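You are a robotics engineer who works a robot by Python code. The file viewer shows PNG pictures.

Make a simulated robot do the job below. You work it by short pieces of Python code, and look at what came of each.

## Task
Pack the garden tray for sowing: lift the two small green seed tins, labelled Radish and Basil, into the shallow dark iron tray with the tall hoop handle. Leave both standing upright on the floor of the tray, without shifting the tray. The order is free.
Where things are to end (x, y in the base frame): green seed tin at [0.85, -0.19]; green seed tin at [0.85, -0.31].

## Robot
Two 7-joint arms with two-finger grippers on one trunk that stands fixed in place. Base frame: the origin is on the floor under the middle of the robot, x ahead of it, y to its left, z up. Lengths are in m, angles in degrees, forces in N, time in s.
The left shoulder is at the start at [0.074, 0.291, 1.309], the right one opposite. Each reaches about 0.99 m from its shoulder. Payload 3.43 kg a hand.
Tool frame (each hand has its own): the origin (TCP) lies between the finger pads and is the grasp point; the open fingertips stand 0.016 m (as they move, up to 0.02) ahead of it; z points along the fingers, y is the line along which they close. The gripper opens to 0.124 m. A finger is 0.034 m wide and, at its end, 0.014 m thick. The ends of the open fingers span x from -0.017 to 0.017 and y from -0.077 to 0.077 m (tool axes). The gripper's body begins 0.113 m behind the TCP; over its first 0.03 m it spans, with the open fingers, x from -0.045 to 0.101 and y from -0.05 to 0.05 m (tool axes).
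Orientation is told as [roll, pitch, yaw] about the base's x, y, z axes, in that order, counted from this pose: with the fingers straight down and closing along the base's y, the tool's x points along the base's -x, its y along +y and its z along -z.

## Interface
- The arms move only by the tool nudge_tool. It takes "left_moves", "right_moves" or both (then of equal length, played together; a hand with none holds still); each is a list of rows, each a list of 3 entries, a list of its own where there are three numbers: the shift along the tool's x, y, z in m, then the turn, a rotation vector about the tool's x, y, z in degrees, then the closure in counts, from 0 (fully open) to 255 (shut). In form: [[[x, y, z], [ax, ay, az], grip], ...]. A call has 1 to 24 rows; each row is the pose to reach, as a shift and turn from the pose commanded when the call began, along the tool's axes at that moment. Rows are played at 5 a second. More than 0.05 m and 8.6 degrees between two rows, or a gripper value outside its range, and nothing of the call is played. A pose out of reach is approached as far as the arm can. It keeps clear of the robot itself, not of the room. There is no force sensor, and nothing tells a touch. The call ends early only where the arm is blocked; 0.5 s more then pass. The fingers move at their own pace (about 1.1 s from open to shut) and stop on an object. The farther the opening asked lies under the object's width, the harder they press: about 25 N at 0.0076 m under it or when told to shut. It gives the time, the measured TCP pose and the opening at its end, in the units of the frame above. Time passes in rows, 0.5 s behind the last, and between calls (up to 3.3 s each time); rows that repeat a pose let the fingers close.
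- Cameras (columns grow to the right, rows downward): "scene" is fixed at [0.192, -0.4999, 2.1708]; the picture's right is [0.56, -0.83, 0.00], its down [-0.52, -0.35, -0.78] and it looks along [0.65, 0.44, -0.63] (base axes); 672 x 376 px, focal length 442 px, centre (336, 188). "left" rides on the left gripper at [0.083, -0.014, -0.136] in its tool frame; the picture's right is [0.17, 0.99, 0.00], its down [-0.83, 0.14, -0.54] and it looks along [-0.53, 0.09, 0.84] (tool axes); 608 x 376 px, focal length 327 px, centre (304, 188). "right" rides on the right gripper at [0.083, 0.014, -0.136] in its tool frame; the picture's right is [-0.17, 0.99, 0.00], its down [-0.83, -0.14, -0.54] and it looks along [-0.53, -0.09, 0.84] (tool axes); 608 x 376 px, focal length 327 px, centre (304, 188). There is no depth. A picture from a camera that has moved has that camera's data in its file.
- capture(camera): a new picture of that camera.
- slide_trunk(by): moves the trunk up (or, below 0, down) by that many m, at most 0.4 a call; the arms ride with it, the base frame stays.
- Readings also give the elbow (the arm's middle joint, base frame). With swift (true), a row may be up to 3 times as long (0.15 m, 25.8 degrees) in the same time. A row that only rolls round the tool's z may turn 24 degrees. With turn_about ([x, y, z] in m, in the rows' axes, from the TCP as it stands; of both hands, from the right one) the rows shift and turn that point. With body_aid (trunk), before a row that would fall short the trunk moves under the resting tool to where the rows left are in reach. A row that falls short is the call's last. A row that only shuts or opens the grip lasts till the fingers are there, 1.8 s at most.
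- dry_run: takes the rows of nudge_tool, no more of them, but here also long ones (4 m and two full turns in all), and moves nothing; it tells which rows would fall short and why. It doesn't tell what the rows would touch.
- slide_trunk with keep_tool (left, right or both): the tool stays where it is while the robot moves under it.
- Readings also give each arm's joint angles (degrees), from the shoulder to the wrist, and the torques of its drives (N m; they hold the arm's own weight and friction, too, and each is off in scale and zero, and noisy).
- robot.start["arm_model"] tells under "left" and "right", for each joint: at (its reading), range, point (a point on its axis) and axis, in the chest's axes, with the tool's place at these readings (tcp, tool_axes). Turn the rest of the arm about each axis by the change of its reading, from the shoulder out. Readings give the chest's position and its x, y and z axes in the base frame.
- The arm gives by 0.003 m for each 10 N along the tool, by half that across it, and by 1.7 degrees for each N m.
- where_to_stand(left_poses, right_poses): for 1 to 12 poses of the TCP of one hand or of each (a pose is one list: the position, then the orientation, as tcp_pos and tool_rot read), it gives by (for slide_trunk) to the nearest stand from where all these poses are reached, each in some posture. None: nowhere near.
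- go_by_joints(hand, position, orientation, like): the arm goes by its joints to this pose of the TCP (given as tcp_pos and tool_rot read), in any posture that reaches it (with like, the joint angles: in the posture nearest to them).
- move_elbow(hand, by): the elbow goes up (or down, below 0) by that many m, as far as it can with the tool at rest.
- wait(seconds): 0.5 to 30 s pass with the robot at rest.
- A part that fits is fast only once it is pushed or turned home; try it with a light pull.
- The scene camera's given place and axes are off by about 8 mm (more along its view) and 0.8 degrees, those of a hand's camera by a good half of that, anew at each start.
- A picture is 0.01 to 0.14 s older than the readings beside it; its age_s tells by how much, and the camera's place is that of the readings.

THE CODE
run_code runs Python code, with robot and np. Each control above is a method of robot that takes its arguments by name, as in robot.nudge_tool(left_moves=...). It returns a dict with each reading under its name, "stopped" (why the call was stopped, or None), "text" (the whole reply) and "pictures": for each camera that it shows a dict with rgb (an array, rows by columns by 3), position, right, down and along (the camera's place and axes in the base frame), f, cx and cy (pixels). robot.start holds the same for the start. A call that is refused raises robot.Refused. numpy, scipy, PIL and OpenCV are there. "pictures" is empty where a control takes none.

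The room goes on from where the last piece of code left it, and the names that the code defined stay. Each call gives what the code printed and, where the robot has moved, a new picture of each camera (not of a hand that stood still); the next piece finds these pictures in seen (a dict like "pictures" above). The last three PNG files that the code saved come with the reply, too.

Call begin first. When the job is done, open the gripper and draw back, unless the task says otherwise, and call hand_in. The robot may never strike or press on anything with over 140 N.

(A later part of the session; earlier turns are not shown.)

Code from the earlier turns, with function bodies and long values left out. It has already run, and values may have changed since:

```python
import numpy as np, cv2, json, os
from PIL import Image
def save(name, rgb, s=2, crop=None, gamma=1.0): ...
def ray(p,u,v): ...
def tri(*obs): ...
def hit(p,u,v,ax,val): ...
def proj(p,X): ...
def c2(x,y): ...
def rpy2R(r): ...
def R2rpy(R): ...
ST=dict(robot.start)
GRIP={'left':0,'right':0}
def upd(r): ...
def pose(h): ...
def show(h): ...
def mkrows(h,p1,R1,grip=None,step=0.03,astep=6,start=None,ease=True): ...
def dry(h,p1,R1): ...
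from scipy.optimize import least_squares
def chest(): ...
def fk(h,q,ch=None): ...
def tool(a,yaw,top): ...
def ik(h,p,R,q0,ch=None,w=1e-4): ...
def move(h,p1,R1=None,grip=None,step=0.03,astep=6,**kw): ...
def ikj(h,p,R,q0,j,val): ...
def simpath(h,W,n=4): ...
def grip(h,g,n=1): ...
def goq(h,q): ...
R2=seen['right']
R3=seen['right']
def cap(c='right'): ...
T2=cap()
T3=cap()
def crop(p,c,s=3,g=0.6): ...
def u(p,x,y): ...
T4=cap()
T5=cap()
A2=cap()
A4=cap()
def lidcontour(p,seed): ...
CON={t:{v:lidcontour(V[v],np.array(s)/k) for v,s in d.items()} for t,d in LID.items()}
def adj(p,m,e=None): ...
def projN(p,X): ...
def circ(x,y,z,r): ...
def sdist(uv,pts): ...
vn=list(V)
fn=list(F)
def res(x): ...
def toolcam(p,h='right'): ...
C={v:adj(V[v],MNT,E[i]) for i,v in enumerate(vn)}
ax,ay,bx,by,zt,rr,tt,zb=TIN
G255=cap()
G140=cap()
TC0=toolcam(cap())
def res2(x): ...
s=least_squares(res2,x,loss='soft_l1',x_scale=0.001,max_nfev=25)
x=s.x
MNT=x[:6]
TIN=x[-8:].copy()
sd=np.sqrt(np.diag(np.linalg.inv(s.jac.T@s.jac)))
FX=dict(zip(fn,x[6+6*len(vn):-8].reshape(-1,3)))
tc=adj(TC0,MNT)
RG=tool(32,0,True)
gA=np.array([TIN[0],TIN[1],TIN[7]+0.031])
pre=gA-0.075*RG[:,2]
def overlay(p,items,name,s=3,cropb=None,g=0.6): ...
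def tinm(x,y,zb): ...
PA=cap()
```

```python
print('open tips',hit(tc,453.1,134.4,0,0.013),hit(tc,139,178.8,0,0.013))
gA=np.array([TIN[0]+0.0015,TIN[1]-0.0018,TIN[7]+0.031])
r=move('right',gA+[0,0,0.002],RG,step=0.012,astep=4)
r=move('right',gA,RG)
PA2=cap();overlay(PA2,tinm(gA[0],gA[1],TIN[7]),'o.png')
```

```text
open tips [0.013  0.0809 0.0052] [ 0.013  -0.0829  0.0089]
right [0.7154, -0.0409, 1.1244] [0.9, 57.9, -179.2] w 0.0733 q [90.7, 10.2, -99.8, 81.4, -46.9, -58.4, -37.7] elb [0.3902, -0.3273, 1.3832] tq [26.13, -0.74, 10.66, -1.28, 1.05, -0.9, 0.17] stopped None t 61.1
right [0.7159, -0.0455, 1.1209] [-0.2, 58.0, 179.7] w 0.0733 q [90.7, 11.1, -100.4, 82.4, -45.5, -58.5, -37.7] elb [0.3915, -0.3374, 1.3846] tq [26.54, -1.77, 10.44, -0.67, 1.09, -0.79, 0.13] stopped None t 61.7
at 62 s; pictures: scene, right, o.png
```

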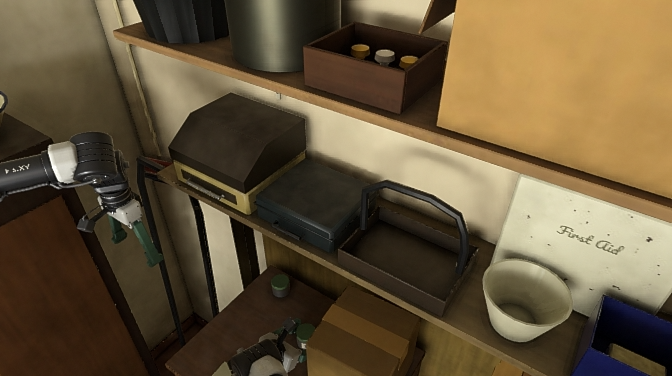

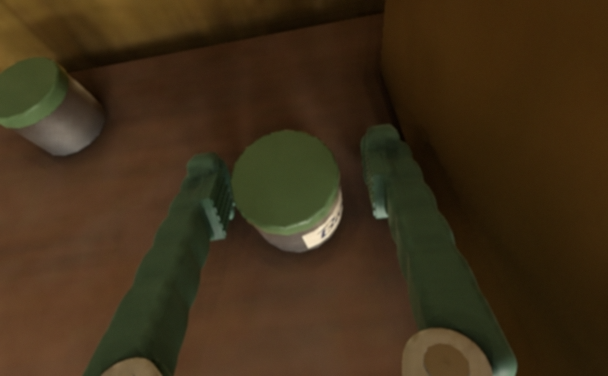

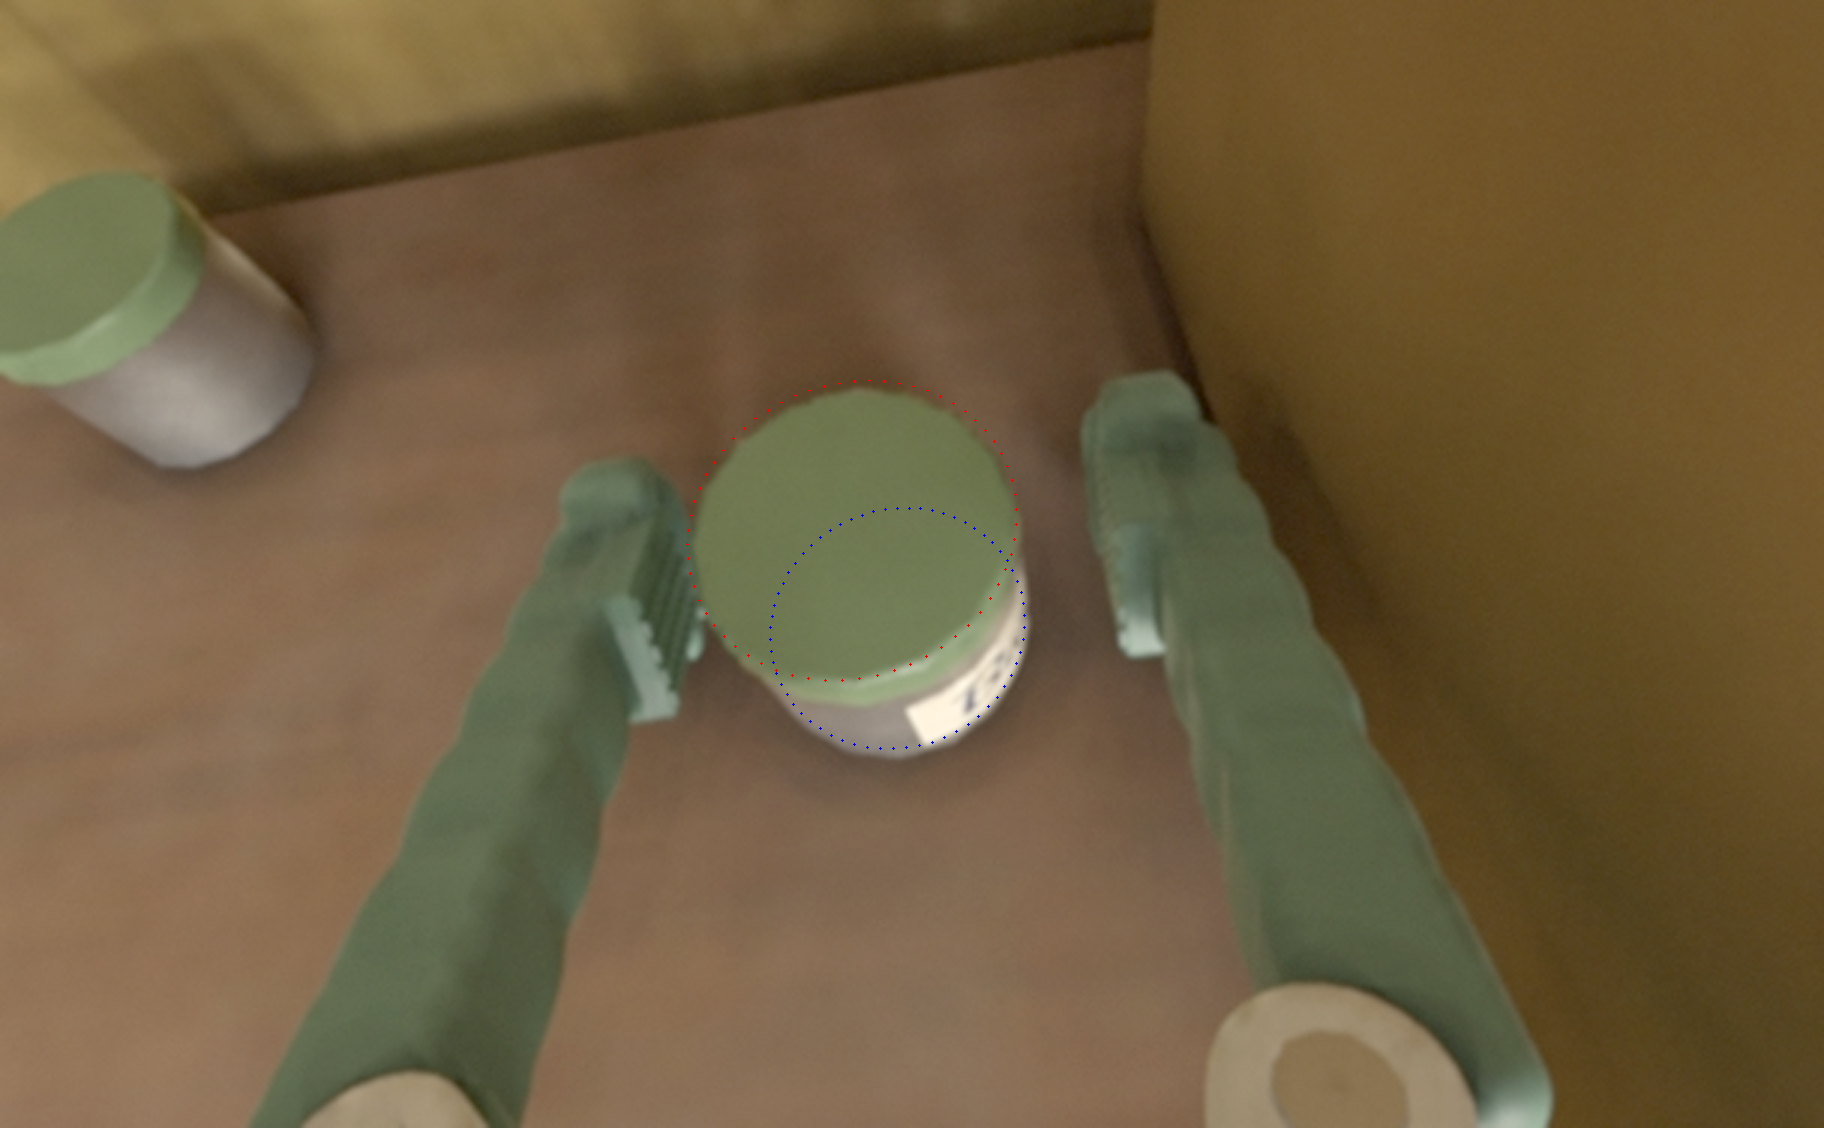

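```python
r=upd(robot.nudge_tool(right_moves=[[(pose('right')[1].T@np.array([-0.001,0.001,0])).tolist(),[0,0,0],105]]));show('right')
grip('right',135);grip('right',180,2);show('right')
GA=pose('right');HA0=cap()
r=move('right',GA[0]+[0,0,0.03],RG,step=0.01)
HA1=cap()
Image.fromarray(np.hstack([crop(HA0,(180,90,440,290),3.5),crop(HA1,(180,90,440,290),3.5)])).save('f.png')
```

```text
right [0.7139, -0.0443, 1.1213] [-0.2, 58.0, 179.7] w 0.0733 q [90.6, 11.0, -100.3, 82.3, -45.7, -58.5, -37.7] elb [0.3887, -0.3354, 1.3855] tq [25.23, -1.17, 11.02, -0.71, 0.95, -0.92, 0.19] stopped None t 62.1
grip 135 0.0581 None
grip 180 0.0469 None
right [0.7138, -0.0442, 1.1213] [-0.2, 58.0, 179.7] w 0.0469 q [90.6, 11.0, -100.3, 82.3, -45.7, -58.5, -37.7] elb [0.3887, -0.3354, 1.3855] tq [26.12, -1.11, 11.05, -0.5, 1.04, -0.89, 0.13] stopped None t 63.9
right [0.7129, -0.0448, 1.1516] [-0.3, 58.0, 179.7] w 0.0469 q [91.7, 11.5, -95.9, 83.9, -51.9, -58.8, -35.9] elb [0.391, -0.3363, 1.395] tq [25.99, -0.98, 11.13, -0.84, 0.92, -0.87, 0.22] stopped None t 65.2
at 65 s; pictures: scene, right, f.png
```

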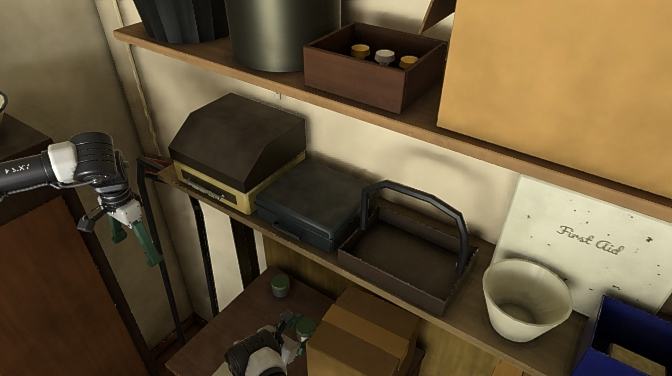

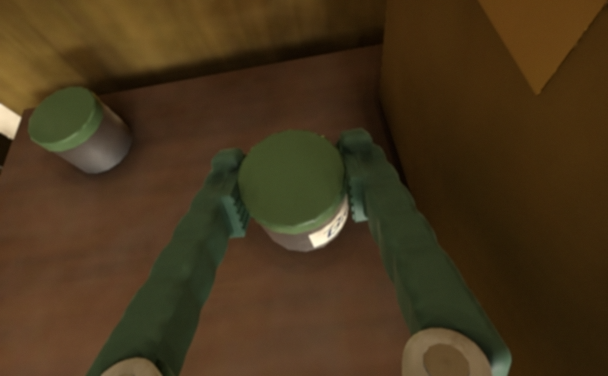

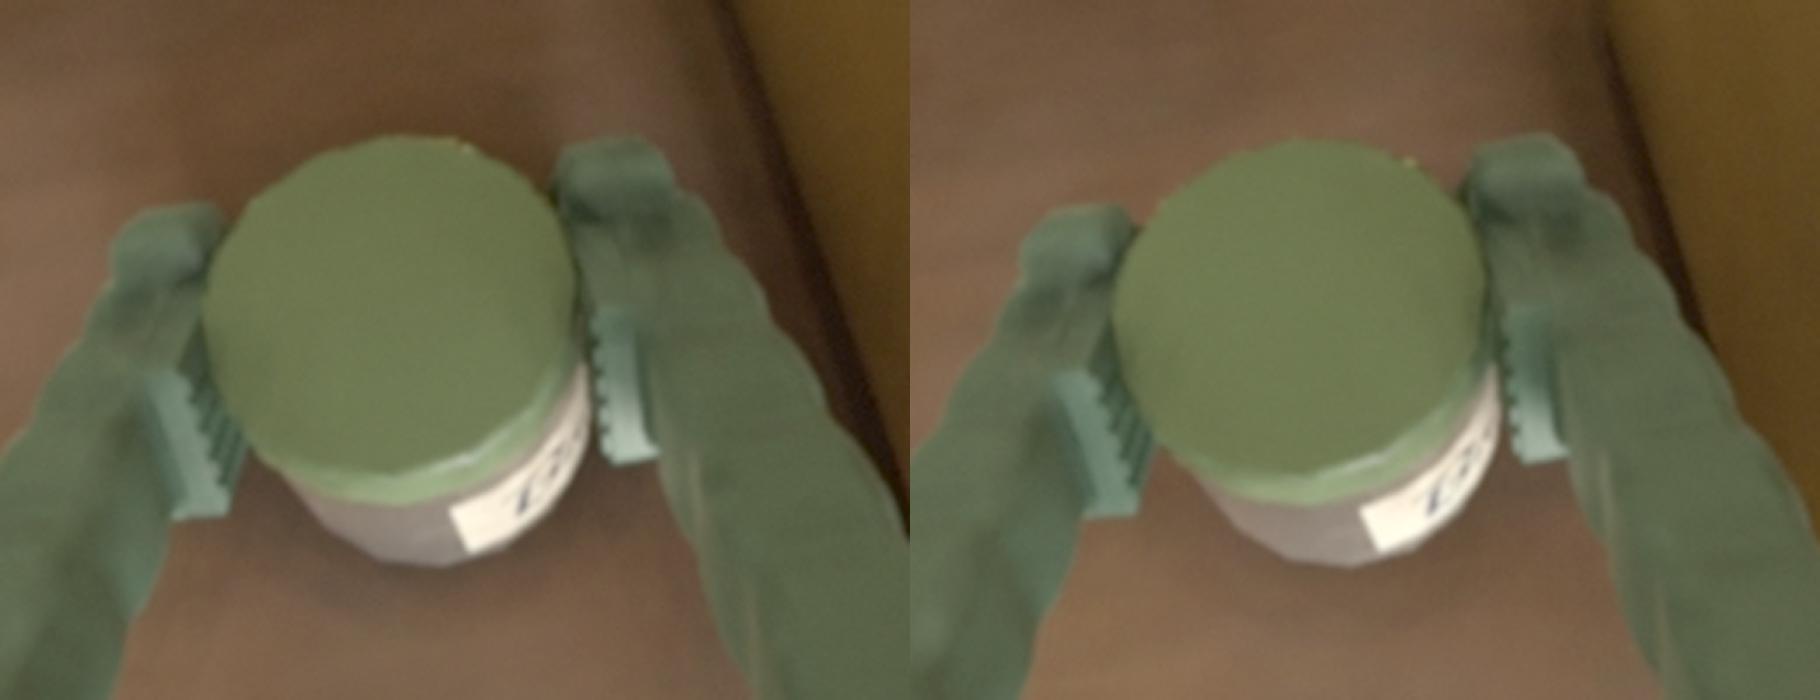

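```python
Image.fromarray(np.hstack([crop(R2,(220,0,290,60),9,0.9),crop(A4,(370,85,440,145),9,0.9),crop(PA,(285,130,355,190),9,0.9)])).save('f.png')
for p_,R_ in [([.63,-.035,1.21],tool(32,8,True)),([.63,-.06,1.40],tool(32,12,True)),([.66,-.20,1.54],tool(32,10,True))]:
    d=dry('right',p_,R_)
    if 'every row' not in d['text']: break
    r=move('right',p_,R_,step=0.025,astep=4)
```

```text
every row is in reach
right [0.6306, -0.0329, 1.2098] [-0.1, 57.8, -171.9] w 0.0469 q [93.0, 15.4, -87.1, 103.4, -74.7, -60.8, -21.2] elb [0.3892, -0.3612, 1.4072] tq [24.51, -0.61, 11.25, -1.02, 0.55, -1.15, 0.21] stopped None t 66.9
every row is in reach
right [0.6289, -0.0607, 1.4007] [0.3, 58.2, -167.7] w 0.0469 q [125.7, 20.2, -96.6, 108.4, -70.8, -31.1, -15.0] elb [0.3402, -0.3929, 1.6099] tq [21.55, 1.26, 10.15, -4.49, 0.6, -1.22, 0.25] stopped None t 69.1
every row is in reach
right [0.6606, -0.203, 1.5398] [0.0, 58.1, -169.9] w 0.0469 q [135.1, 35.8, -91.0, 98.7, -71.5, -14.5, -36.3] elb [0.2753, -0.4898, 1.6366] tq [19.97, -3.58, 9.84, -5.63, 1.33, -1.08, 0.21] stopped None t 71.3
at 71 s; pictures: scene, right, f.png
```

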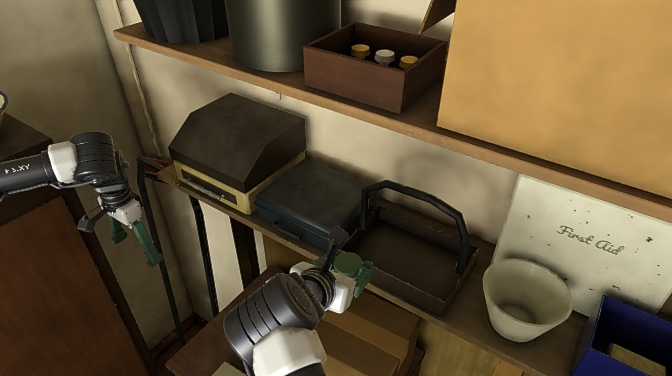

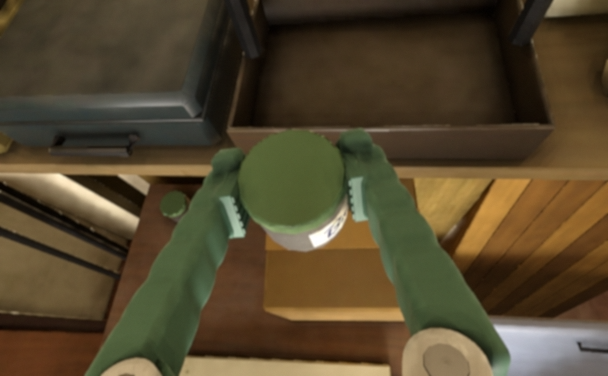

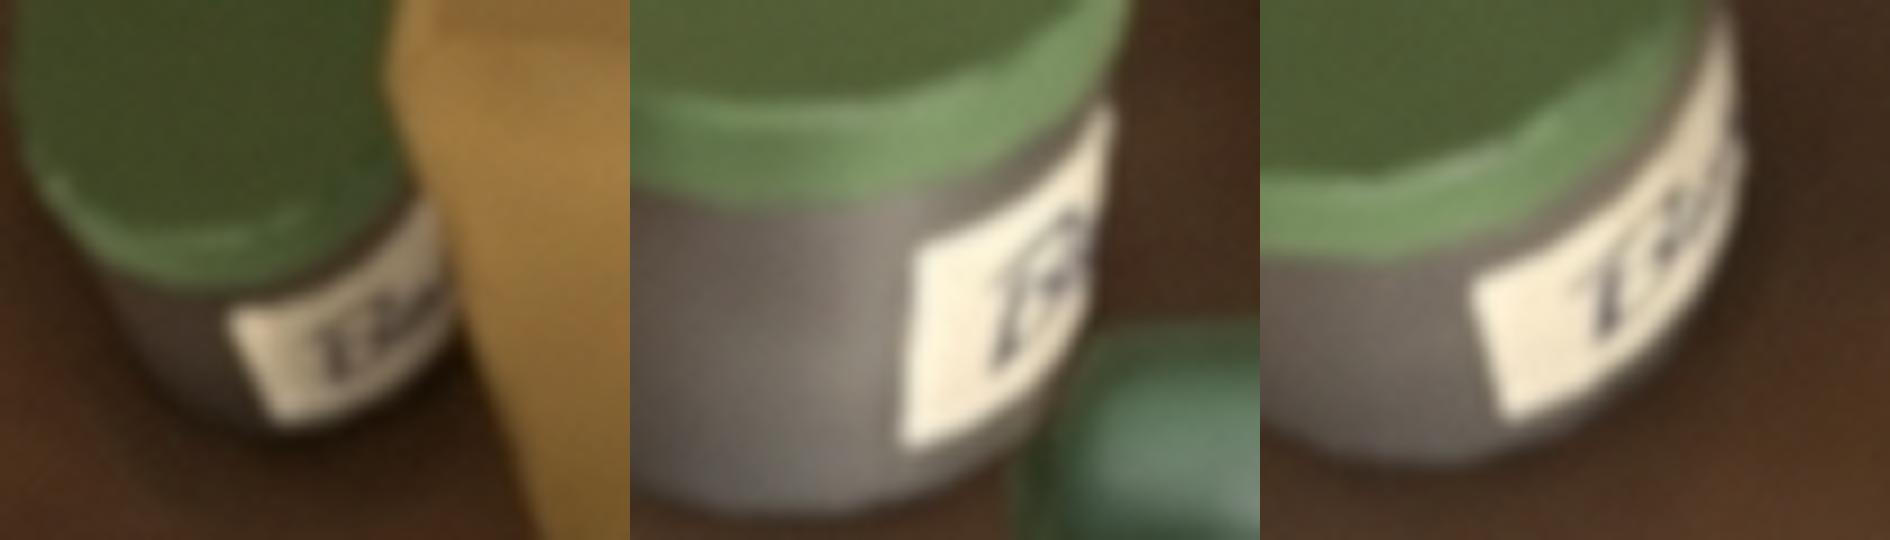

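```python
HA2=seen['right']
def unwrap(p,cx,cy,zb,a0=160,a1=300,mnt=True,r_=0.0256,Rz=None):
    pc=adj(p,MNT) if mnt else p
    an=np.radians(np.linspace(a0,a1,560));zz=np.linspace(0.038,0.0,300)
    AA,ZZ=np.meshgrid(an,zz);X=np.c_[cx+r_*np.cos(AA.ravel()),cy+r_*np.sin(AA.ravel()),zb+ZZ.ravel()]
    uv=(projN(pc,X)-0.5).astype(np.float32)
    return cv2.remap(p['rgb'],uv[:,0].reshape(AA.shape),uv[:,1].reshape(AA.shape),cv2.INTER_CUBIC)
ims=[unwrap(p_,0.7135,-0.043,1.091) for p_ in (R2,R3,A4,A2,PA,PA2)]
Image.fromarray(np.vstack([np.hstack(ims[:3]),np.hstack(ims[3:])])).save('f.png')
def traym(): return [(np.array([FX[n] for n in ('FLt','FLb','hLf','hRf','BRt','BRf','h1o','h2o','h4o','casec')]),(255,0,0))]
def overlay(p,items,name,s=3,cropb=None,g=0.6,rad=2):
    pc=adj(p,MNT);im=(255*(p['rgb']/255.)**g).astype(np.uint8);im=cv2.resize(im,None,fx=s,fy=s,interpolation=cv2.INTER_CUBIC)
    for X,col in items:
        for a,b in projN(pc,np.atleast_2d(X)):
            if abs(a)<5000 and abs(b)<5000: cv2.circle(im,(int(a*s),int(b*s)),rad,col,-1)
    if cropb: im=im[cropb[1]*s:cropb[3]*s,cropb[0]*s:cropb[2]*s]
    Image.fromarray(im).save(name)
overlay(HA2,traym(),'o.png',rad=4)
```

```text
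at 71 s; pictures: f.png, o.png
```

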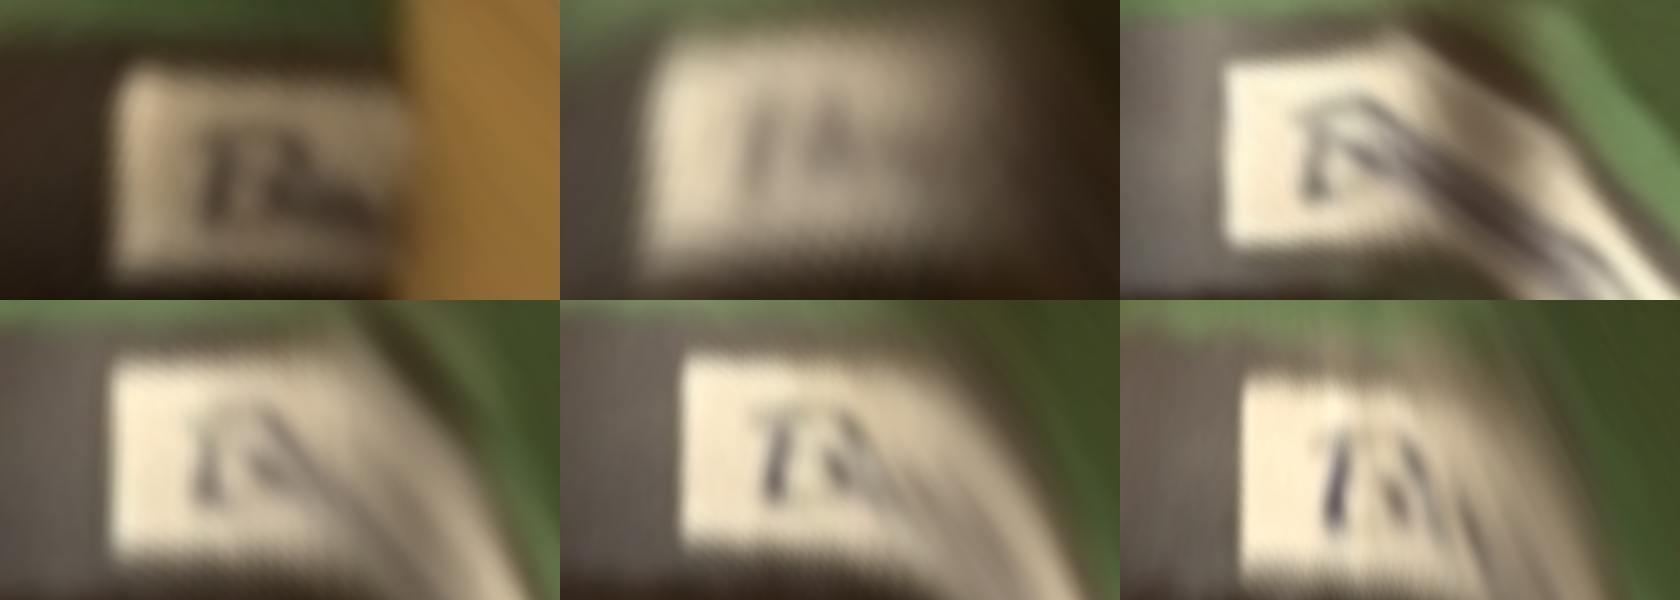

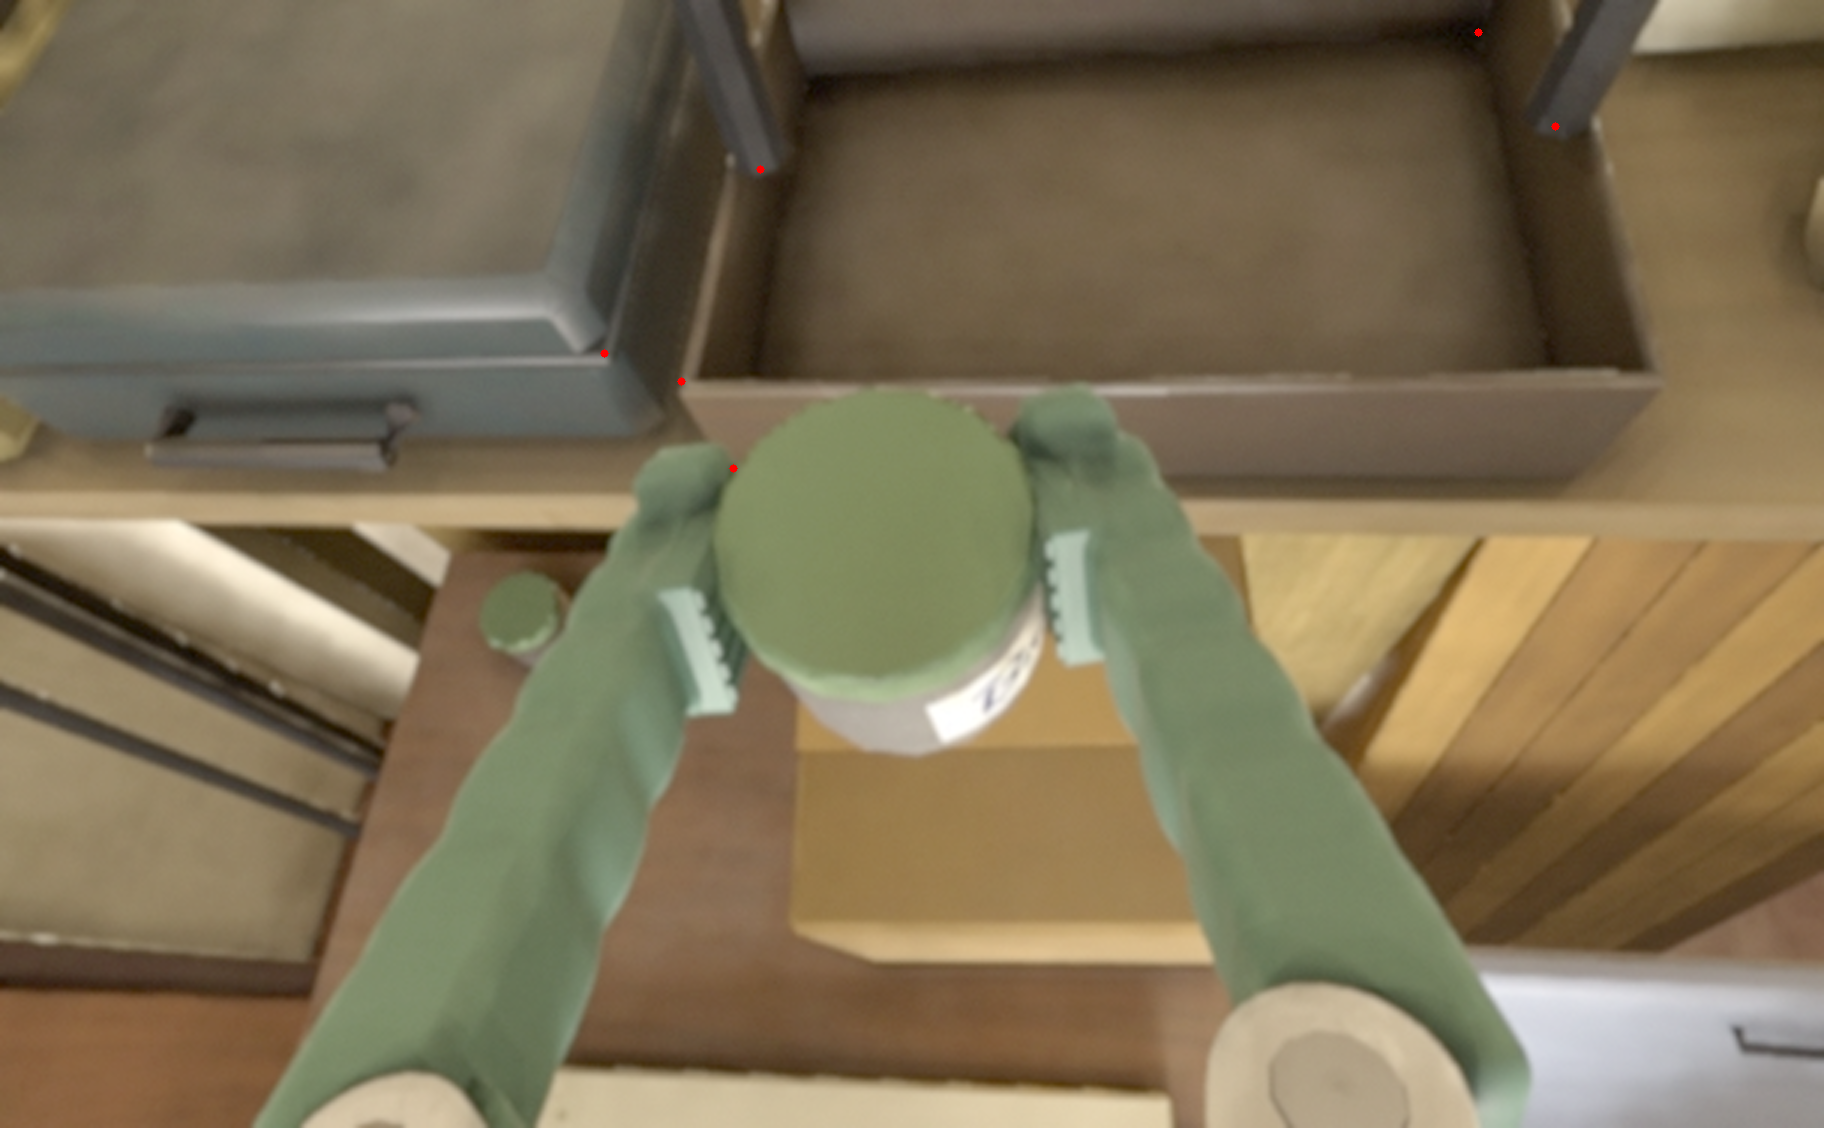

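```python
RP=tool(32,1,True)
for p_ in ([.70,-.292,1.535],[.78,-.295,1.528]):
    d=dry('right',p_,RP)
    if 'every row' not in d['text']: break
    r=move('right',p_,RP,step=0.02,astep=4)
dry('right',[.842,-.298,1.46],RP)
HA3=cap();overlay(HA3,traym()+[(circ(.842,-.298,1.432,.0255),(0,0,255))],'o.png',rad=2)
```

```text
every row is in reach
right [0.7006, -0.2903, 1.5333] [-0.3, 57.9, -179.2] w 0.0469 q [134.8, 39.2, -94.6, 92.0, -71.1, -16.6, -39.9] elb [0.2685, -0.5084, 1.6225] tq [20.92, -5.28, 10.57, -4.45, 1.32, -1.07, 0.17] stopped None t 73.0
every row is in reach
right [0.7788, -0.2973, 1.53] [0.0, 58.2, -179.4] w 0.0469 q [130.3, 32.3, -97.7, 73.5, -62.3, -14.4, -51.3] elb [0.3019, -0.4694, 1.6178] tq [24.36, -3.76, 10.36, -3.68, 1.75, -0.79, 0.28] stopped None t 74.6
every row is in reach
at 75 s; pictures: scene, right, o.png
```

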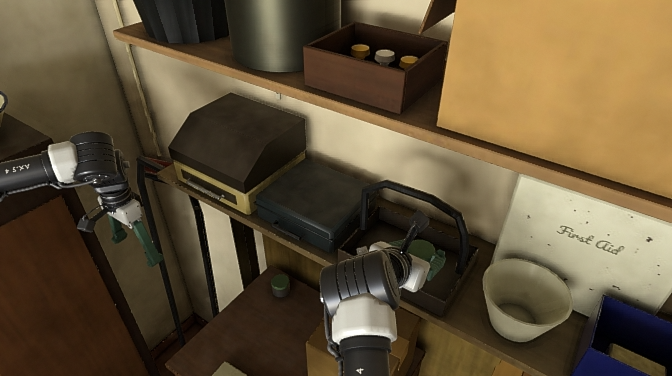

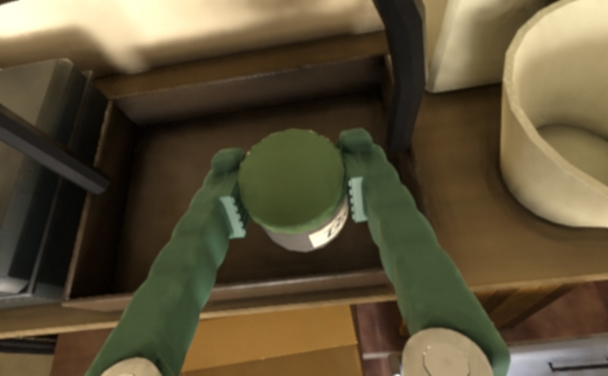

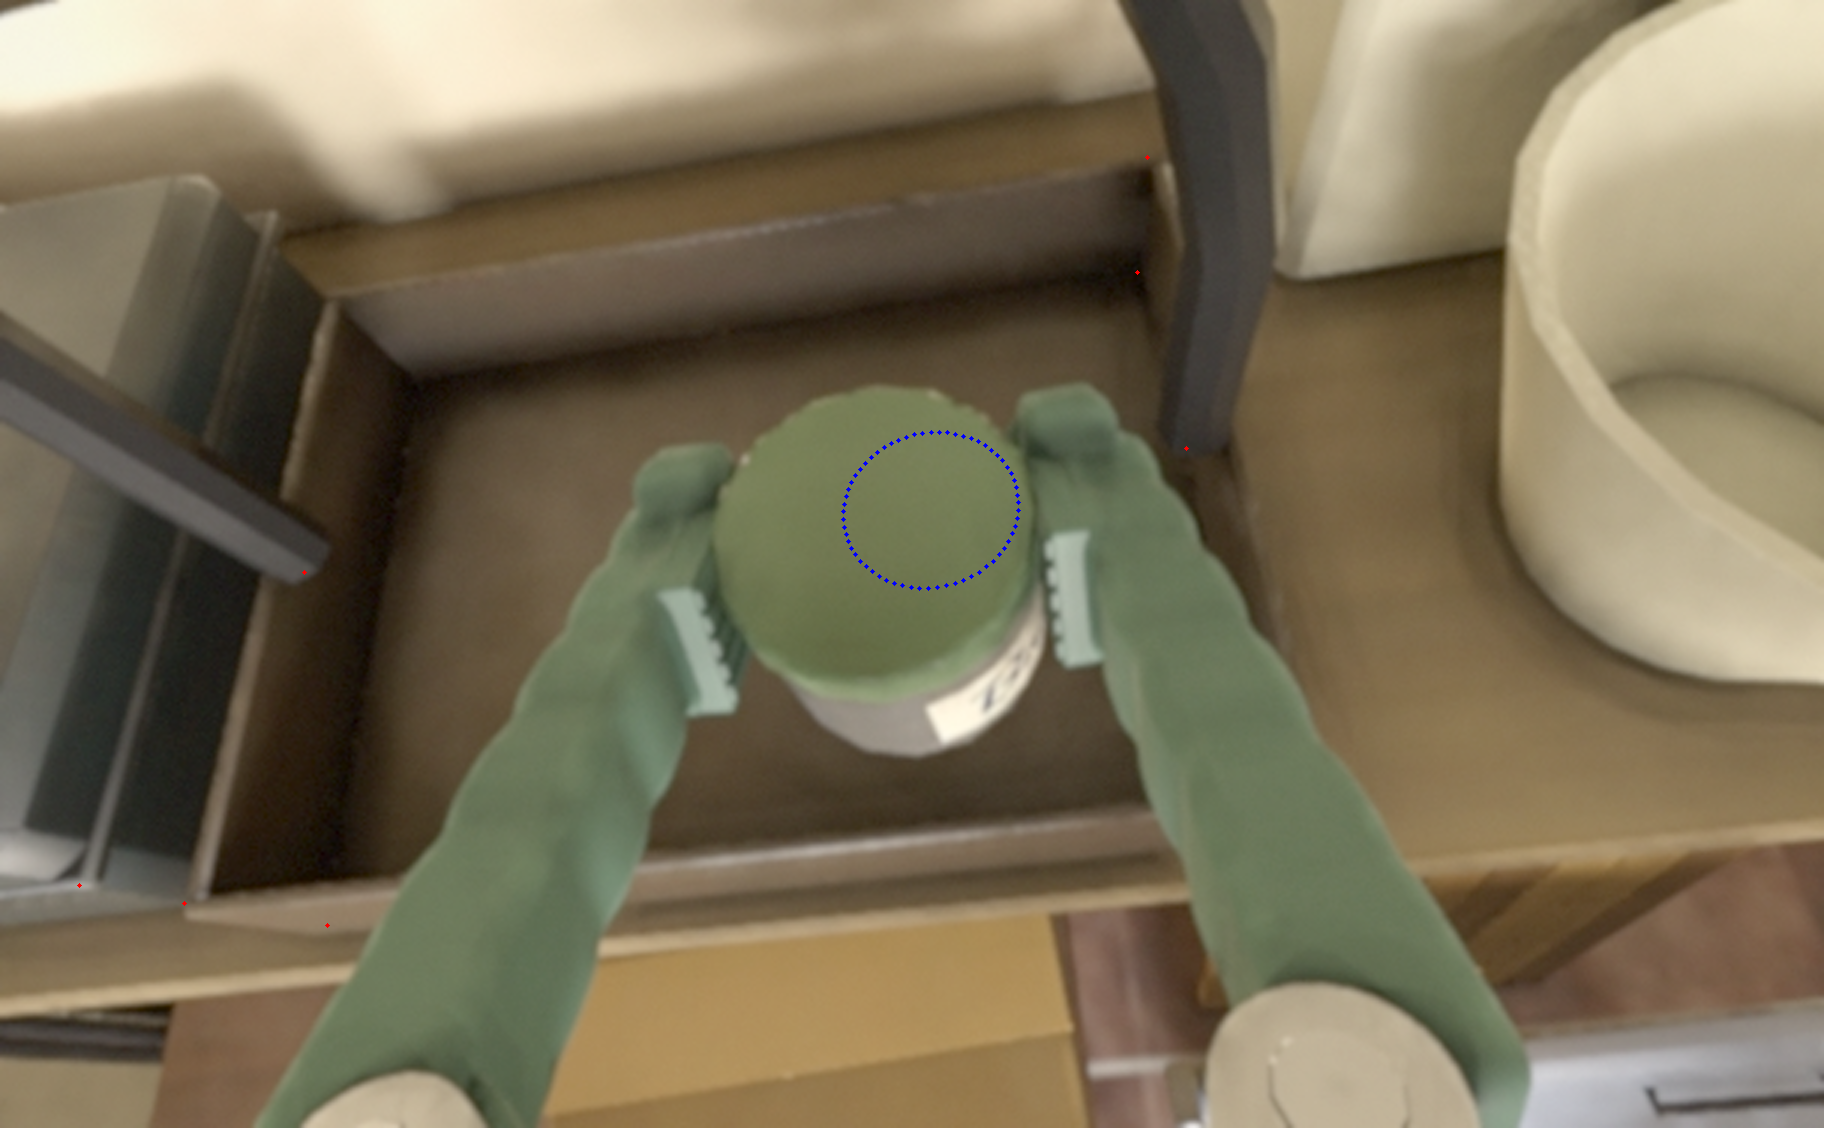

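```python
a3=adj(HA3,MNT);a2=adj(HA2,MNT);t4=adj(T4,MNT);t5=adj(T5,MNT);t3=adj(T3,MNT)
for q in [(1160,430),(1180,260),(1155,80),(1120,5)]: print('hoop R inner',hit(a3,q[0]/3,q[1]/3,0,0.836))
for q in [(330,552),(150,410),(5,315)]: print('hoop L inner',hit(a3,q[0]/3,q[1]/3,0,0.838))
print('hRf',tri((a3,1197/3,452/3),(a2,1560/3,134/3),u(t4,1188,213),u(t5,1002,476),u(t3,1356,417)))
print('BLf',tri((a3,415/3,378/3),(a2,806/3,79/3),u(t4,668,230),u(t5,582,463)))
print('BLt',tri((a3,335/3,300/3),u(t4,648,157),u(t5,565,402)))
print('BRf',tri((a3,1143/3,268/3),(a2,1483/3,22/3),u(t4,1138,188),u(t3,1240,352)))
print('FLt',tri((a3,186/3,912/3),(a2,682/3,390/3),u(t4,553,388),u(t5,459,645),u(t3,764,686)))
print('FRt',tri((a2,1662/3,384/3),u(t4,1283,349),u(t5,1064,607)))
print('FRb',tri((a2,1572/3,480/3),u(t4,1250,448),u(t5,1064,682)))
print('first aid foot',tri((a3,1293/3,279/3),(a2,1632/3,55/3),u(t4,1238,191),u(adj(T2,MNT),985,473)))
for q in [(1116,420),(1145,445),(1195,525),(1245,605),(1312,735)]: print('R finger outer',hit(tc,q[0]/3,q[1]/3,0,0.0165))
for q in [(634,490),(610,550),(568,625),(515,710)]: print('L finger outer',hit(tc,q[0]/3,q[1]/3,0,0.0165))
```

```text
hoop R inner [ 0.836 -0.36   1.466]
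hoop R inner [ 0.836  -0.359   1.5269]
hoop R inner [ 0.836  -0.3511  1.5691]
hoop R inner [ 0.836  -0.3451  1.5829]
hoop L inner [ 0.838  -0.1331  1.4614]
hoop L inner [ 0.838  -0.1413  1.5295]
hoop L inner [ 0.838  -0.141   1.5611]
hRf (array([ 0.8251, -0.3645,  1.4724]), [0.0017, 0.0017, 0.0007, 0.0014, 0.0009])
BLf (array([ 0.92  , -0.1262,  1.4301]), [0.001, 0.0014, 0.0015, 0.0022])
BLt (array([ 0.9188, -0.1282,  1.4748]), [0.0012, 0.0019, 0.0031])
BRf (array([ 0.9172, -0.3717,  1.4328]), [0.0011, 0.0017, 0.003, 0.002])
FLt (array([ 0.7427, -0.1265,  1.4756]), [0.0008, 0.0018, 0.0005, 0.0012, 0.0019])
FRt (array([ 0.742 , -0.3726,  1.4745]), [0.0026, 0.0004, 0.0029])
FRb (array([ 0.7446, -0.3758,  1.4243]), [0.0033, 0.0009, 0.0024])
first aid foot (array([ 0.8973, -0.4114,  1.4365]), [0.0023, 0.0028, 0.0023, 0.0016])
R finger outer [0.0165 0.0421 0.0054]
R finger outer [ 0.0165  0.0448 -0.0049]
R finger outer [ 0.0165  0.0466 -0.0297]
R finger outer [ 0.0165  0.0479 -0.0485]
R finger outer [ 0.0165  0.0482 -0.0706]
L finger outer [ 0.0165 -0.0404  0.0069]
L finger outer [ 0.0165 -0.0393 -0.013 ]
L finger outer [ 0.0165 -0.04   -0.0325]
L finger outer [ 0.0165 -0.0414 -0.05  ]
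at 75 s; pictures: none, as the robot has not moved
```

```python
r=move('right',[.815,-.296,1.503],RP,step=0.01,astep=4)
r=move('right',[.844,-.298,1.478],RP,step=0.01,astep=4)
upd(robot.wait(seconds=0.5));show('right')
HA4=cap();overlay(HA4,traym()+[(circ(.844,-.298,1.432,.0255),(0,0,255))],'o.png',rad=2)
Image.fromarray(crop(cap('scene'),(300,150,520,340),5)).save('s.png')
```

```text
right [0.8155, -0.2941, 1.5024] [-0.1, 58.1, -178.9] w 0.0469 q [126.5, 29.4, -98.8, 66.4, -57.3, -13.5, -55.7] elb [0.3214, -0.4494, 1.6024] tq [25.21, -3.32, 10.19, -4.55, 1.9, -0.73, 0.22] stopped None t 76.3
right [0.8433, -0.2978, 1.4765] [0.0, 57.9, -178.9] w 0.0469 q [123.2, 27.0, -99.9, 60.1, -53.3, -12.3, -59.2] elb [0.3354, -0.4389, 1.5868] tq [27.28, -2.86, 9.32, -4.01, 1.81, -0.72, 0.16] stopped None t 77.7
right [0.8431, -0.2976, 1.4764] [0.0, 57.9, -178.9] w 0.0469 q [123.2, 27.0, -99.9, 60.2, -53.3, -12.3, -59.1] elb [0.3354, -0.4389, 1.5868] tq [27.78, -1.93, 9.89, -3.23, 1.89, -0.59, 0.18] stopped None t 78.2
at 78 s; pictures: scene, right, o.png, s.png
```

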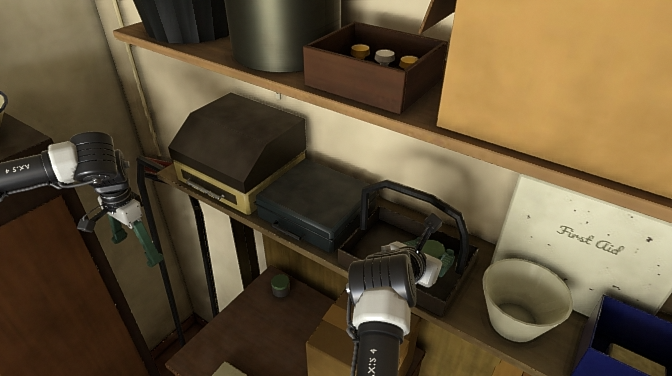

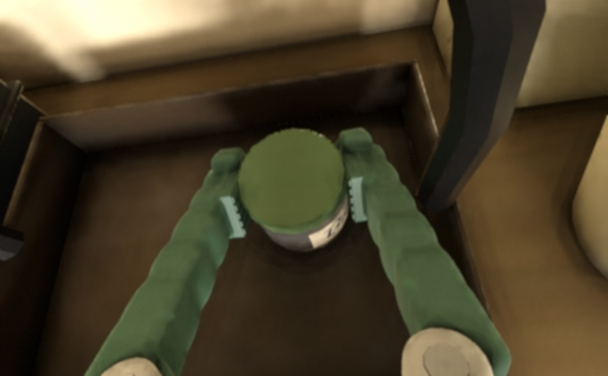

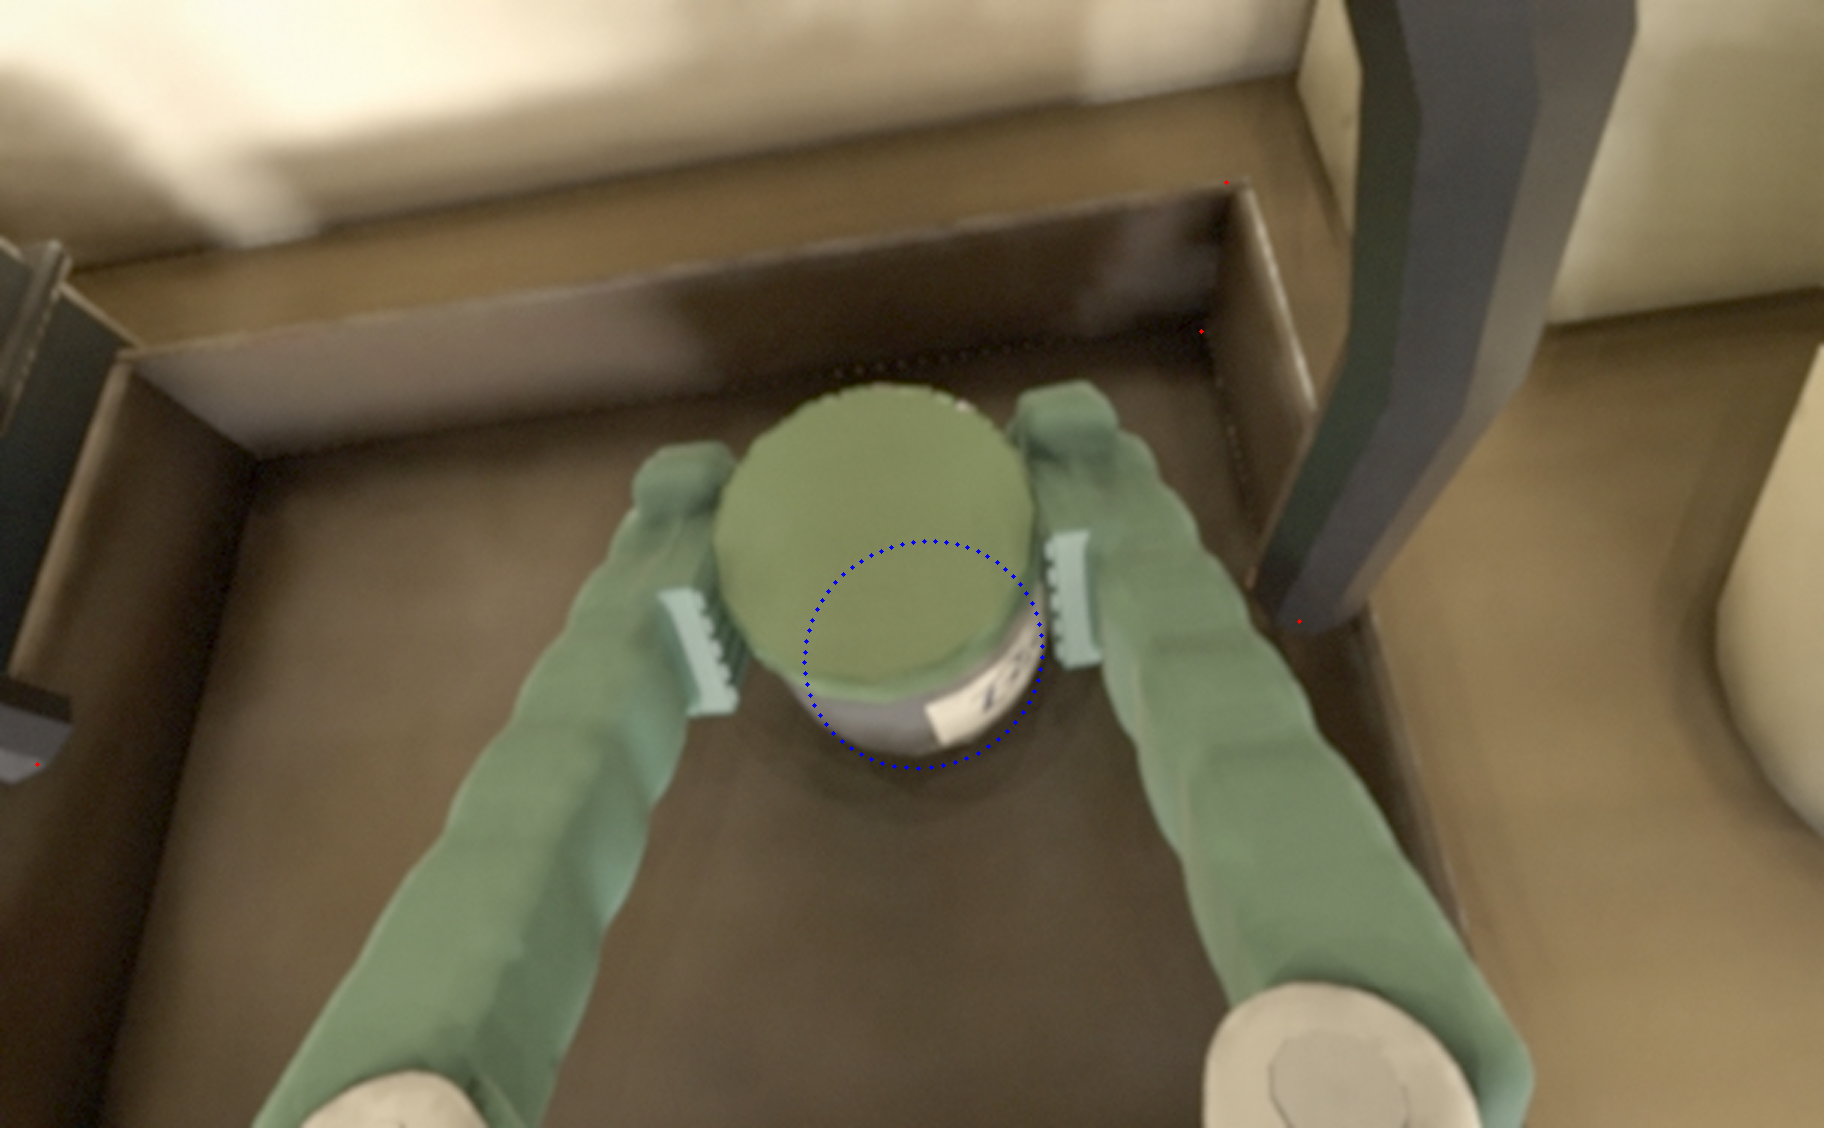

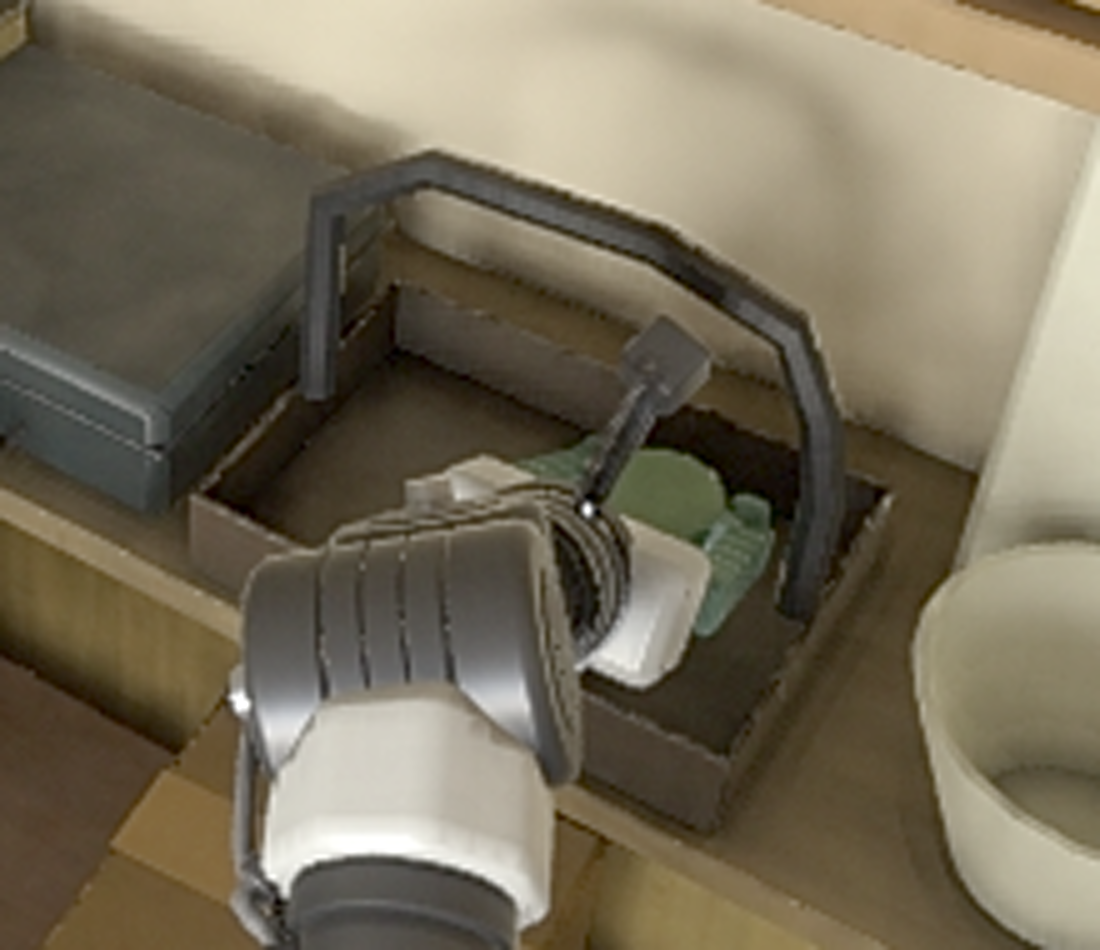

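```python
a4=adj(HA4,MNT)
for q in [(1252,590),(1348,325),(1362,70)]: print('hoop R inner',hit(a4,q[0]/3,q[1]/3,0,0.834),hit(a4,q[0]/3,q[1]/3,0,0.839))
print('BLf',tri((a4,260/3,457/3),(a3,415/3,378/3),(a2,806/3,79/3),u(t4,668,230),u(t5,582,463)))
print('BRf',tri((a4,1207/3,325/3),(a3,1143/3,268/3),(a2,1483/3,22/3),u(t4,1138,188),u(t3,1240,352)))
def rel(d,n=1,h='right',hold=0):
    dt=pose(h)[1].T@np.array(d,float)
    rows=[[(dt*(i+1)/n).tolist(),[0,0,0],GRIP[h]] for i in range(n)];rows+=[rows[-1]]*hold
    return upd(robot.nudge_tool(**{h+'_moves':rows}))
def tq(n=3):
    T=[]
    for i in range(n): upd(robot.wait(seconds=0.5));T.append(ST['right_joint torques'])
    return np.mean(T,0)
rel([0.001,-0.002,-0.008],3);t0=tq();print(ST['right_tcp_pos'],t0)
for i in range(6):
    rel([0,0,-0.002],1);t1=tq(2);print(ST['right_tcp_pos'],ST['right_tool_rot'],t1-t0,ST['right_grip_width'])
    if t1[0]-t0[0]<-2.5 or ST['right_tcp_pos'][2]<1.4595: break
HA5=cap()
Image.fromarray(np.hstack([crop(HA4,(180,90,440,290),3.5),crop(HA5,(180,90,440,290),3.5)])).save('f.png')
```

```text
hoop R inner [ 0.834  -0.3587  1.4685] [ 0.839  -0.3618  1.4559]
hoop R inner [ 0.834  -0.3571  1.5394] [ 0.839  -0.36    1.5324]
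hoop R inner [ 0.834  -0.3503  1.5714] [ 0.839  -0.3527  1.5669]
BLf (array([ 0.9198, -0.1262,  1.4304]), [0.0006, 0.0009, 0.0016, 0.0016, 0.0021])
BRf (array([ 0.9165, -0.3714,  1.4332]), [0.0005, 0.0009, 0.0017, 0.003, 0.002])
[0.8448, -0.2991, 1.4676] [27.8833 -2.63    9.85   -3.8767  1.9233 -0.65    0.14  ]
[0.8451, -0.2987, 1.4682] [0.0, 57.9, -178.9] [-0.1733 -0.035  -0.47   -0.2183 -0.0133  0.04    0.015 ] 0.0469
[0.8454, -0.2989, 1.4652] [0.1, 57.9, -178.9] [ 0.0967 -0.015  -0.16    0.3767 -0.0033  0.      0.06  ] 0.0469
[0.8444, -0.2989, 1.4653] [-0.1, 57.9, -179.2] [-3.2433  0.285  -1.625   1.0867 -1.0783  0.625  -0.055 ] 0.0469
at 85 s; pictures: scene, right, f.png
```

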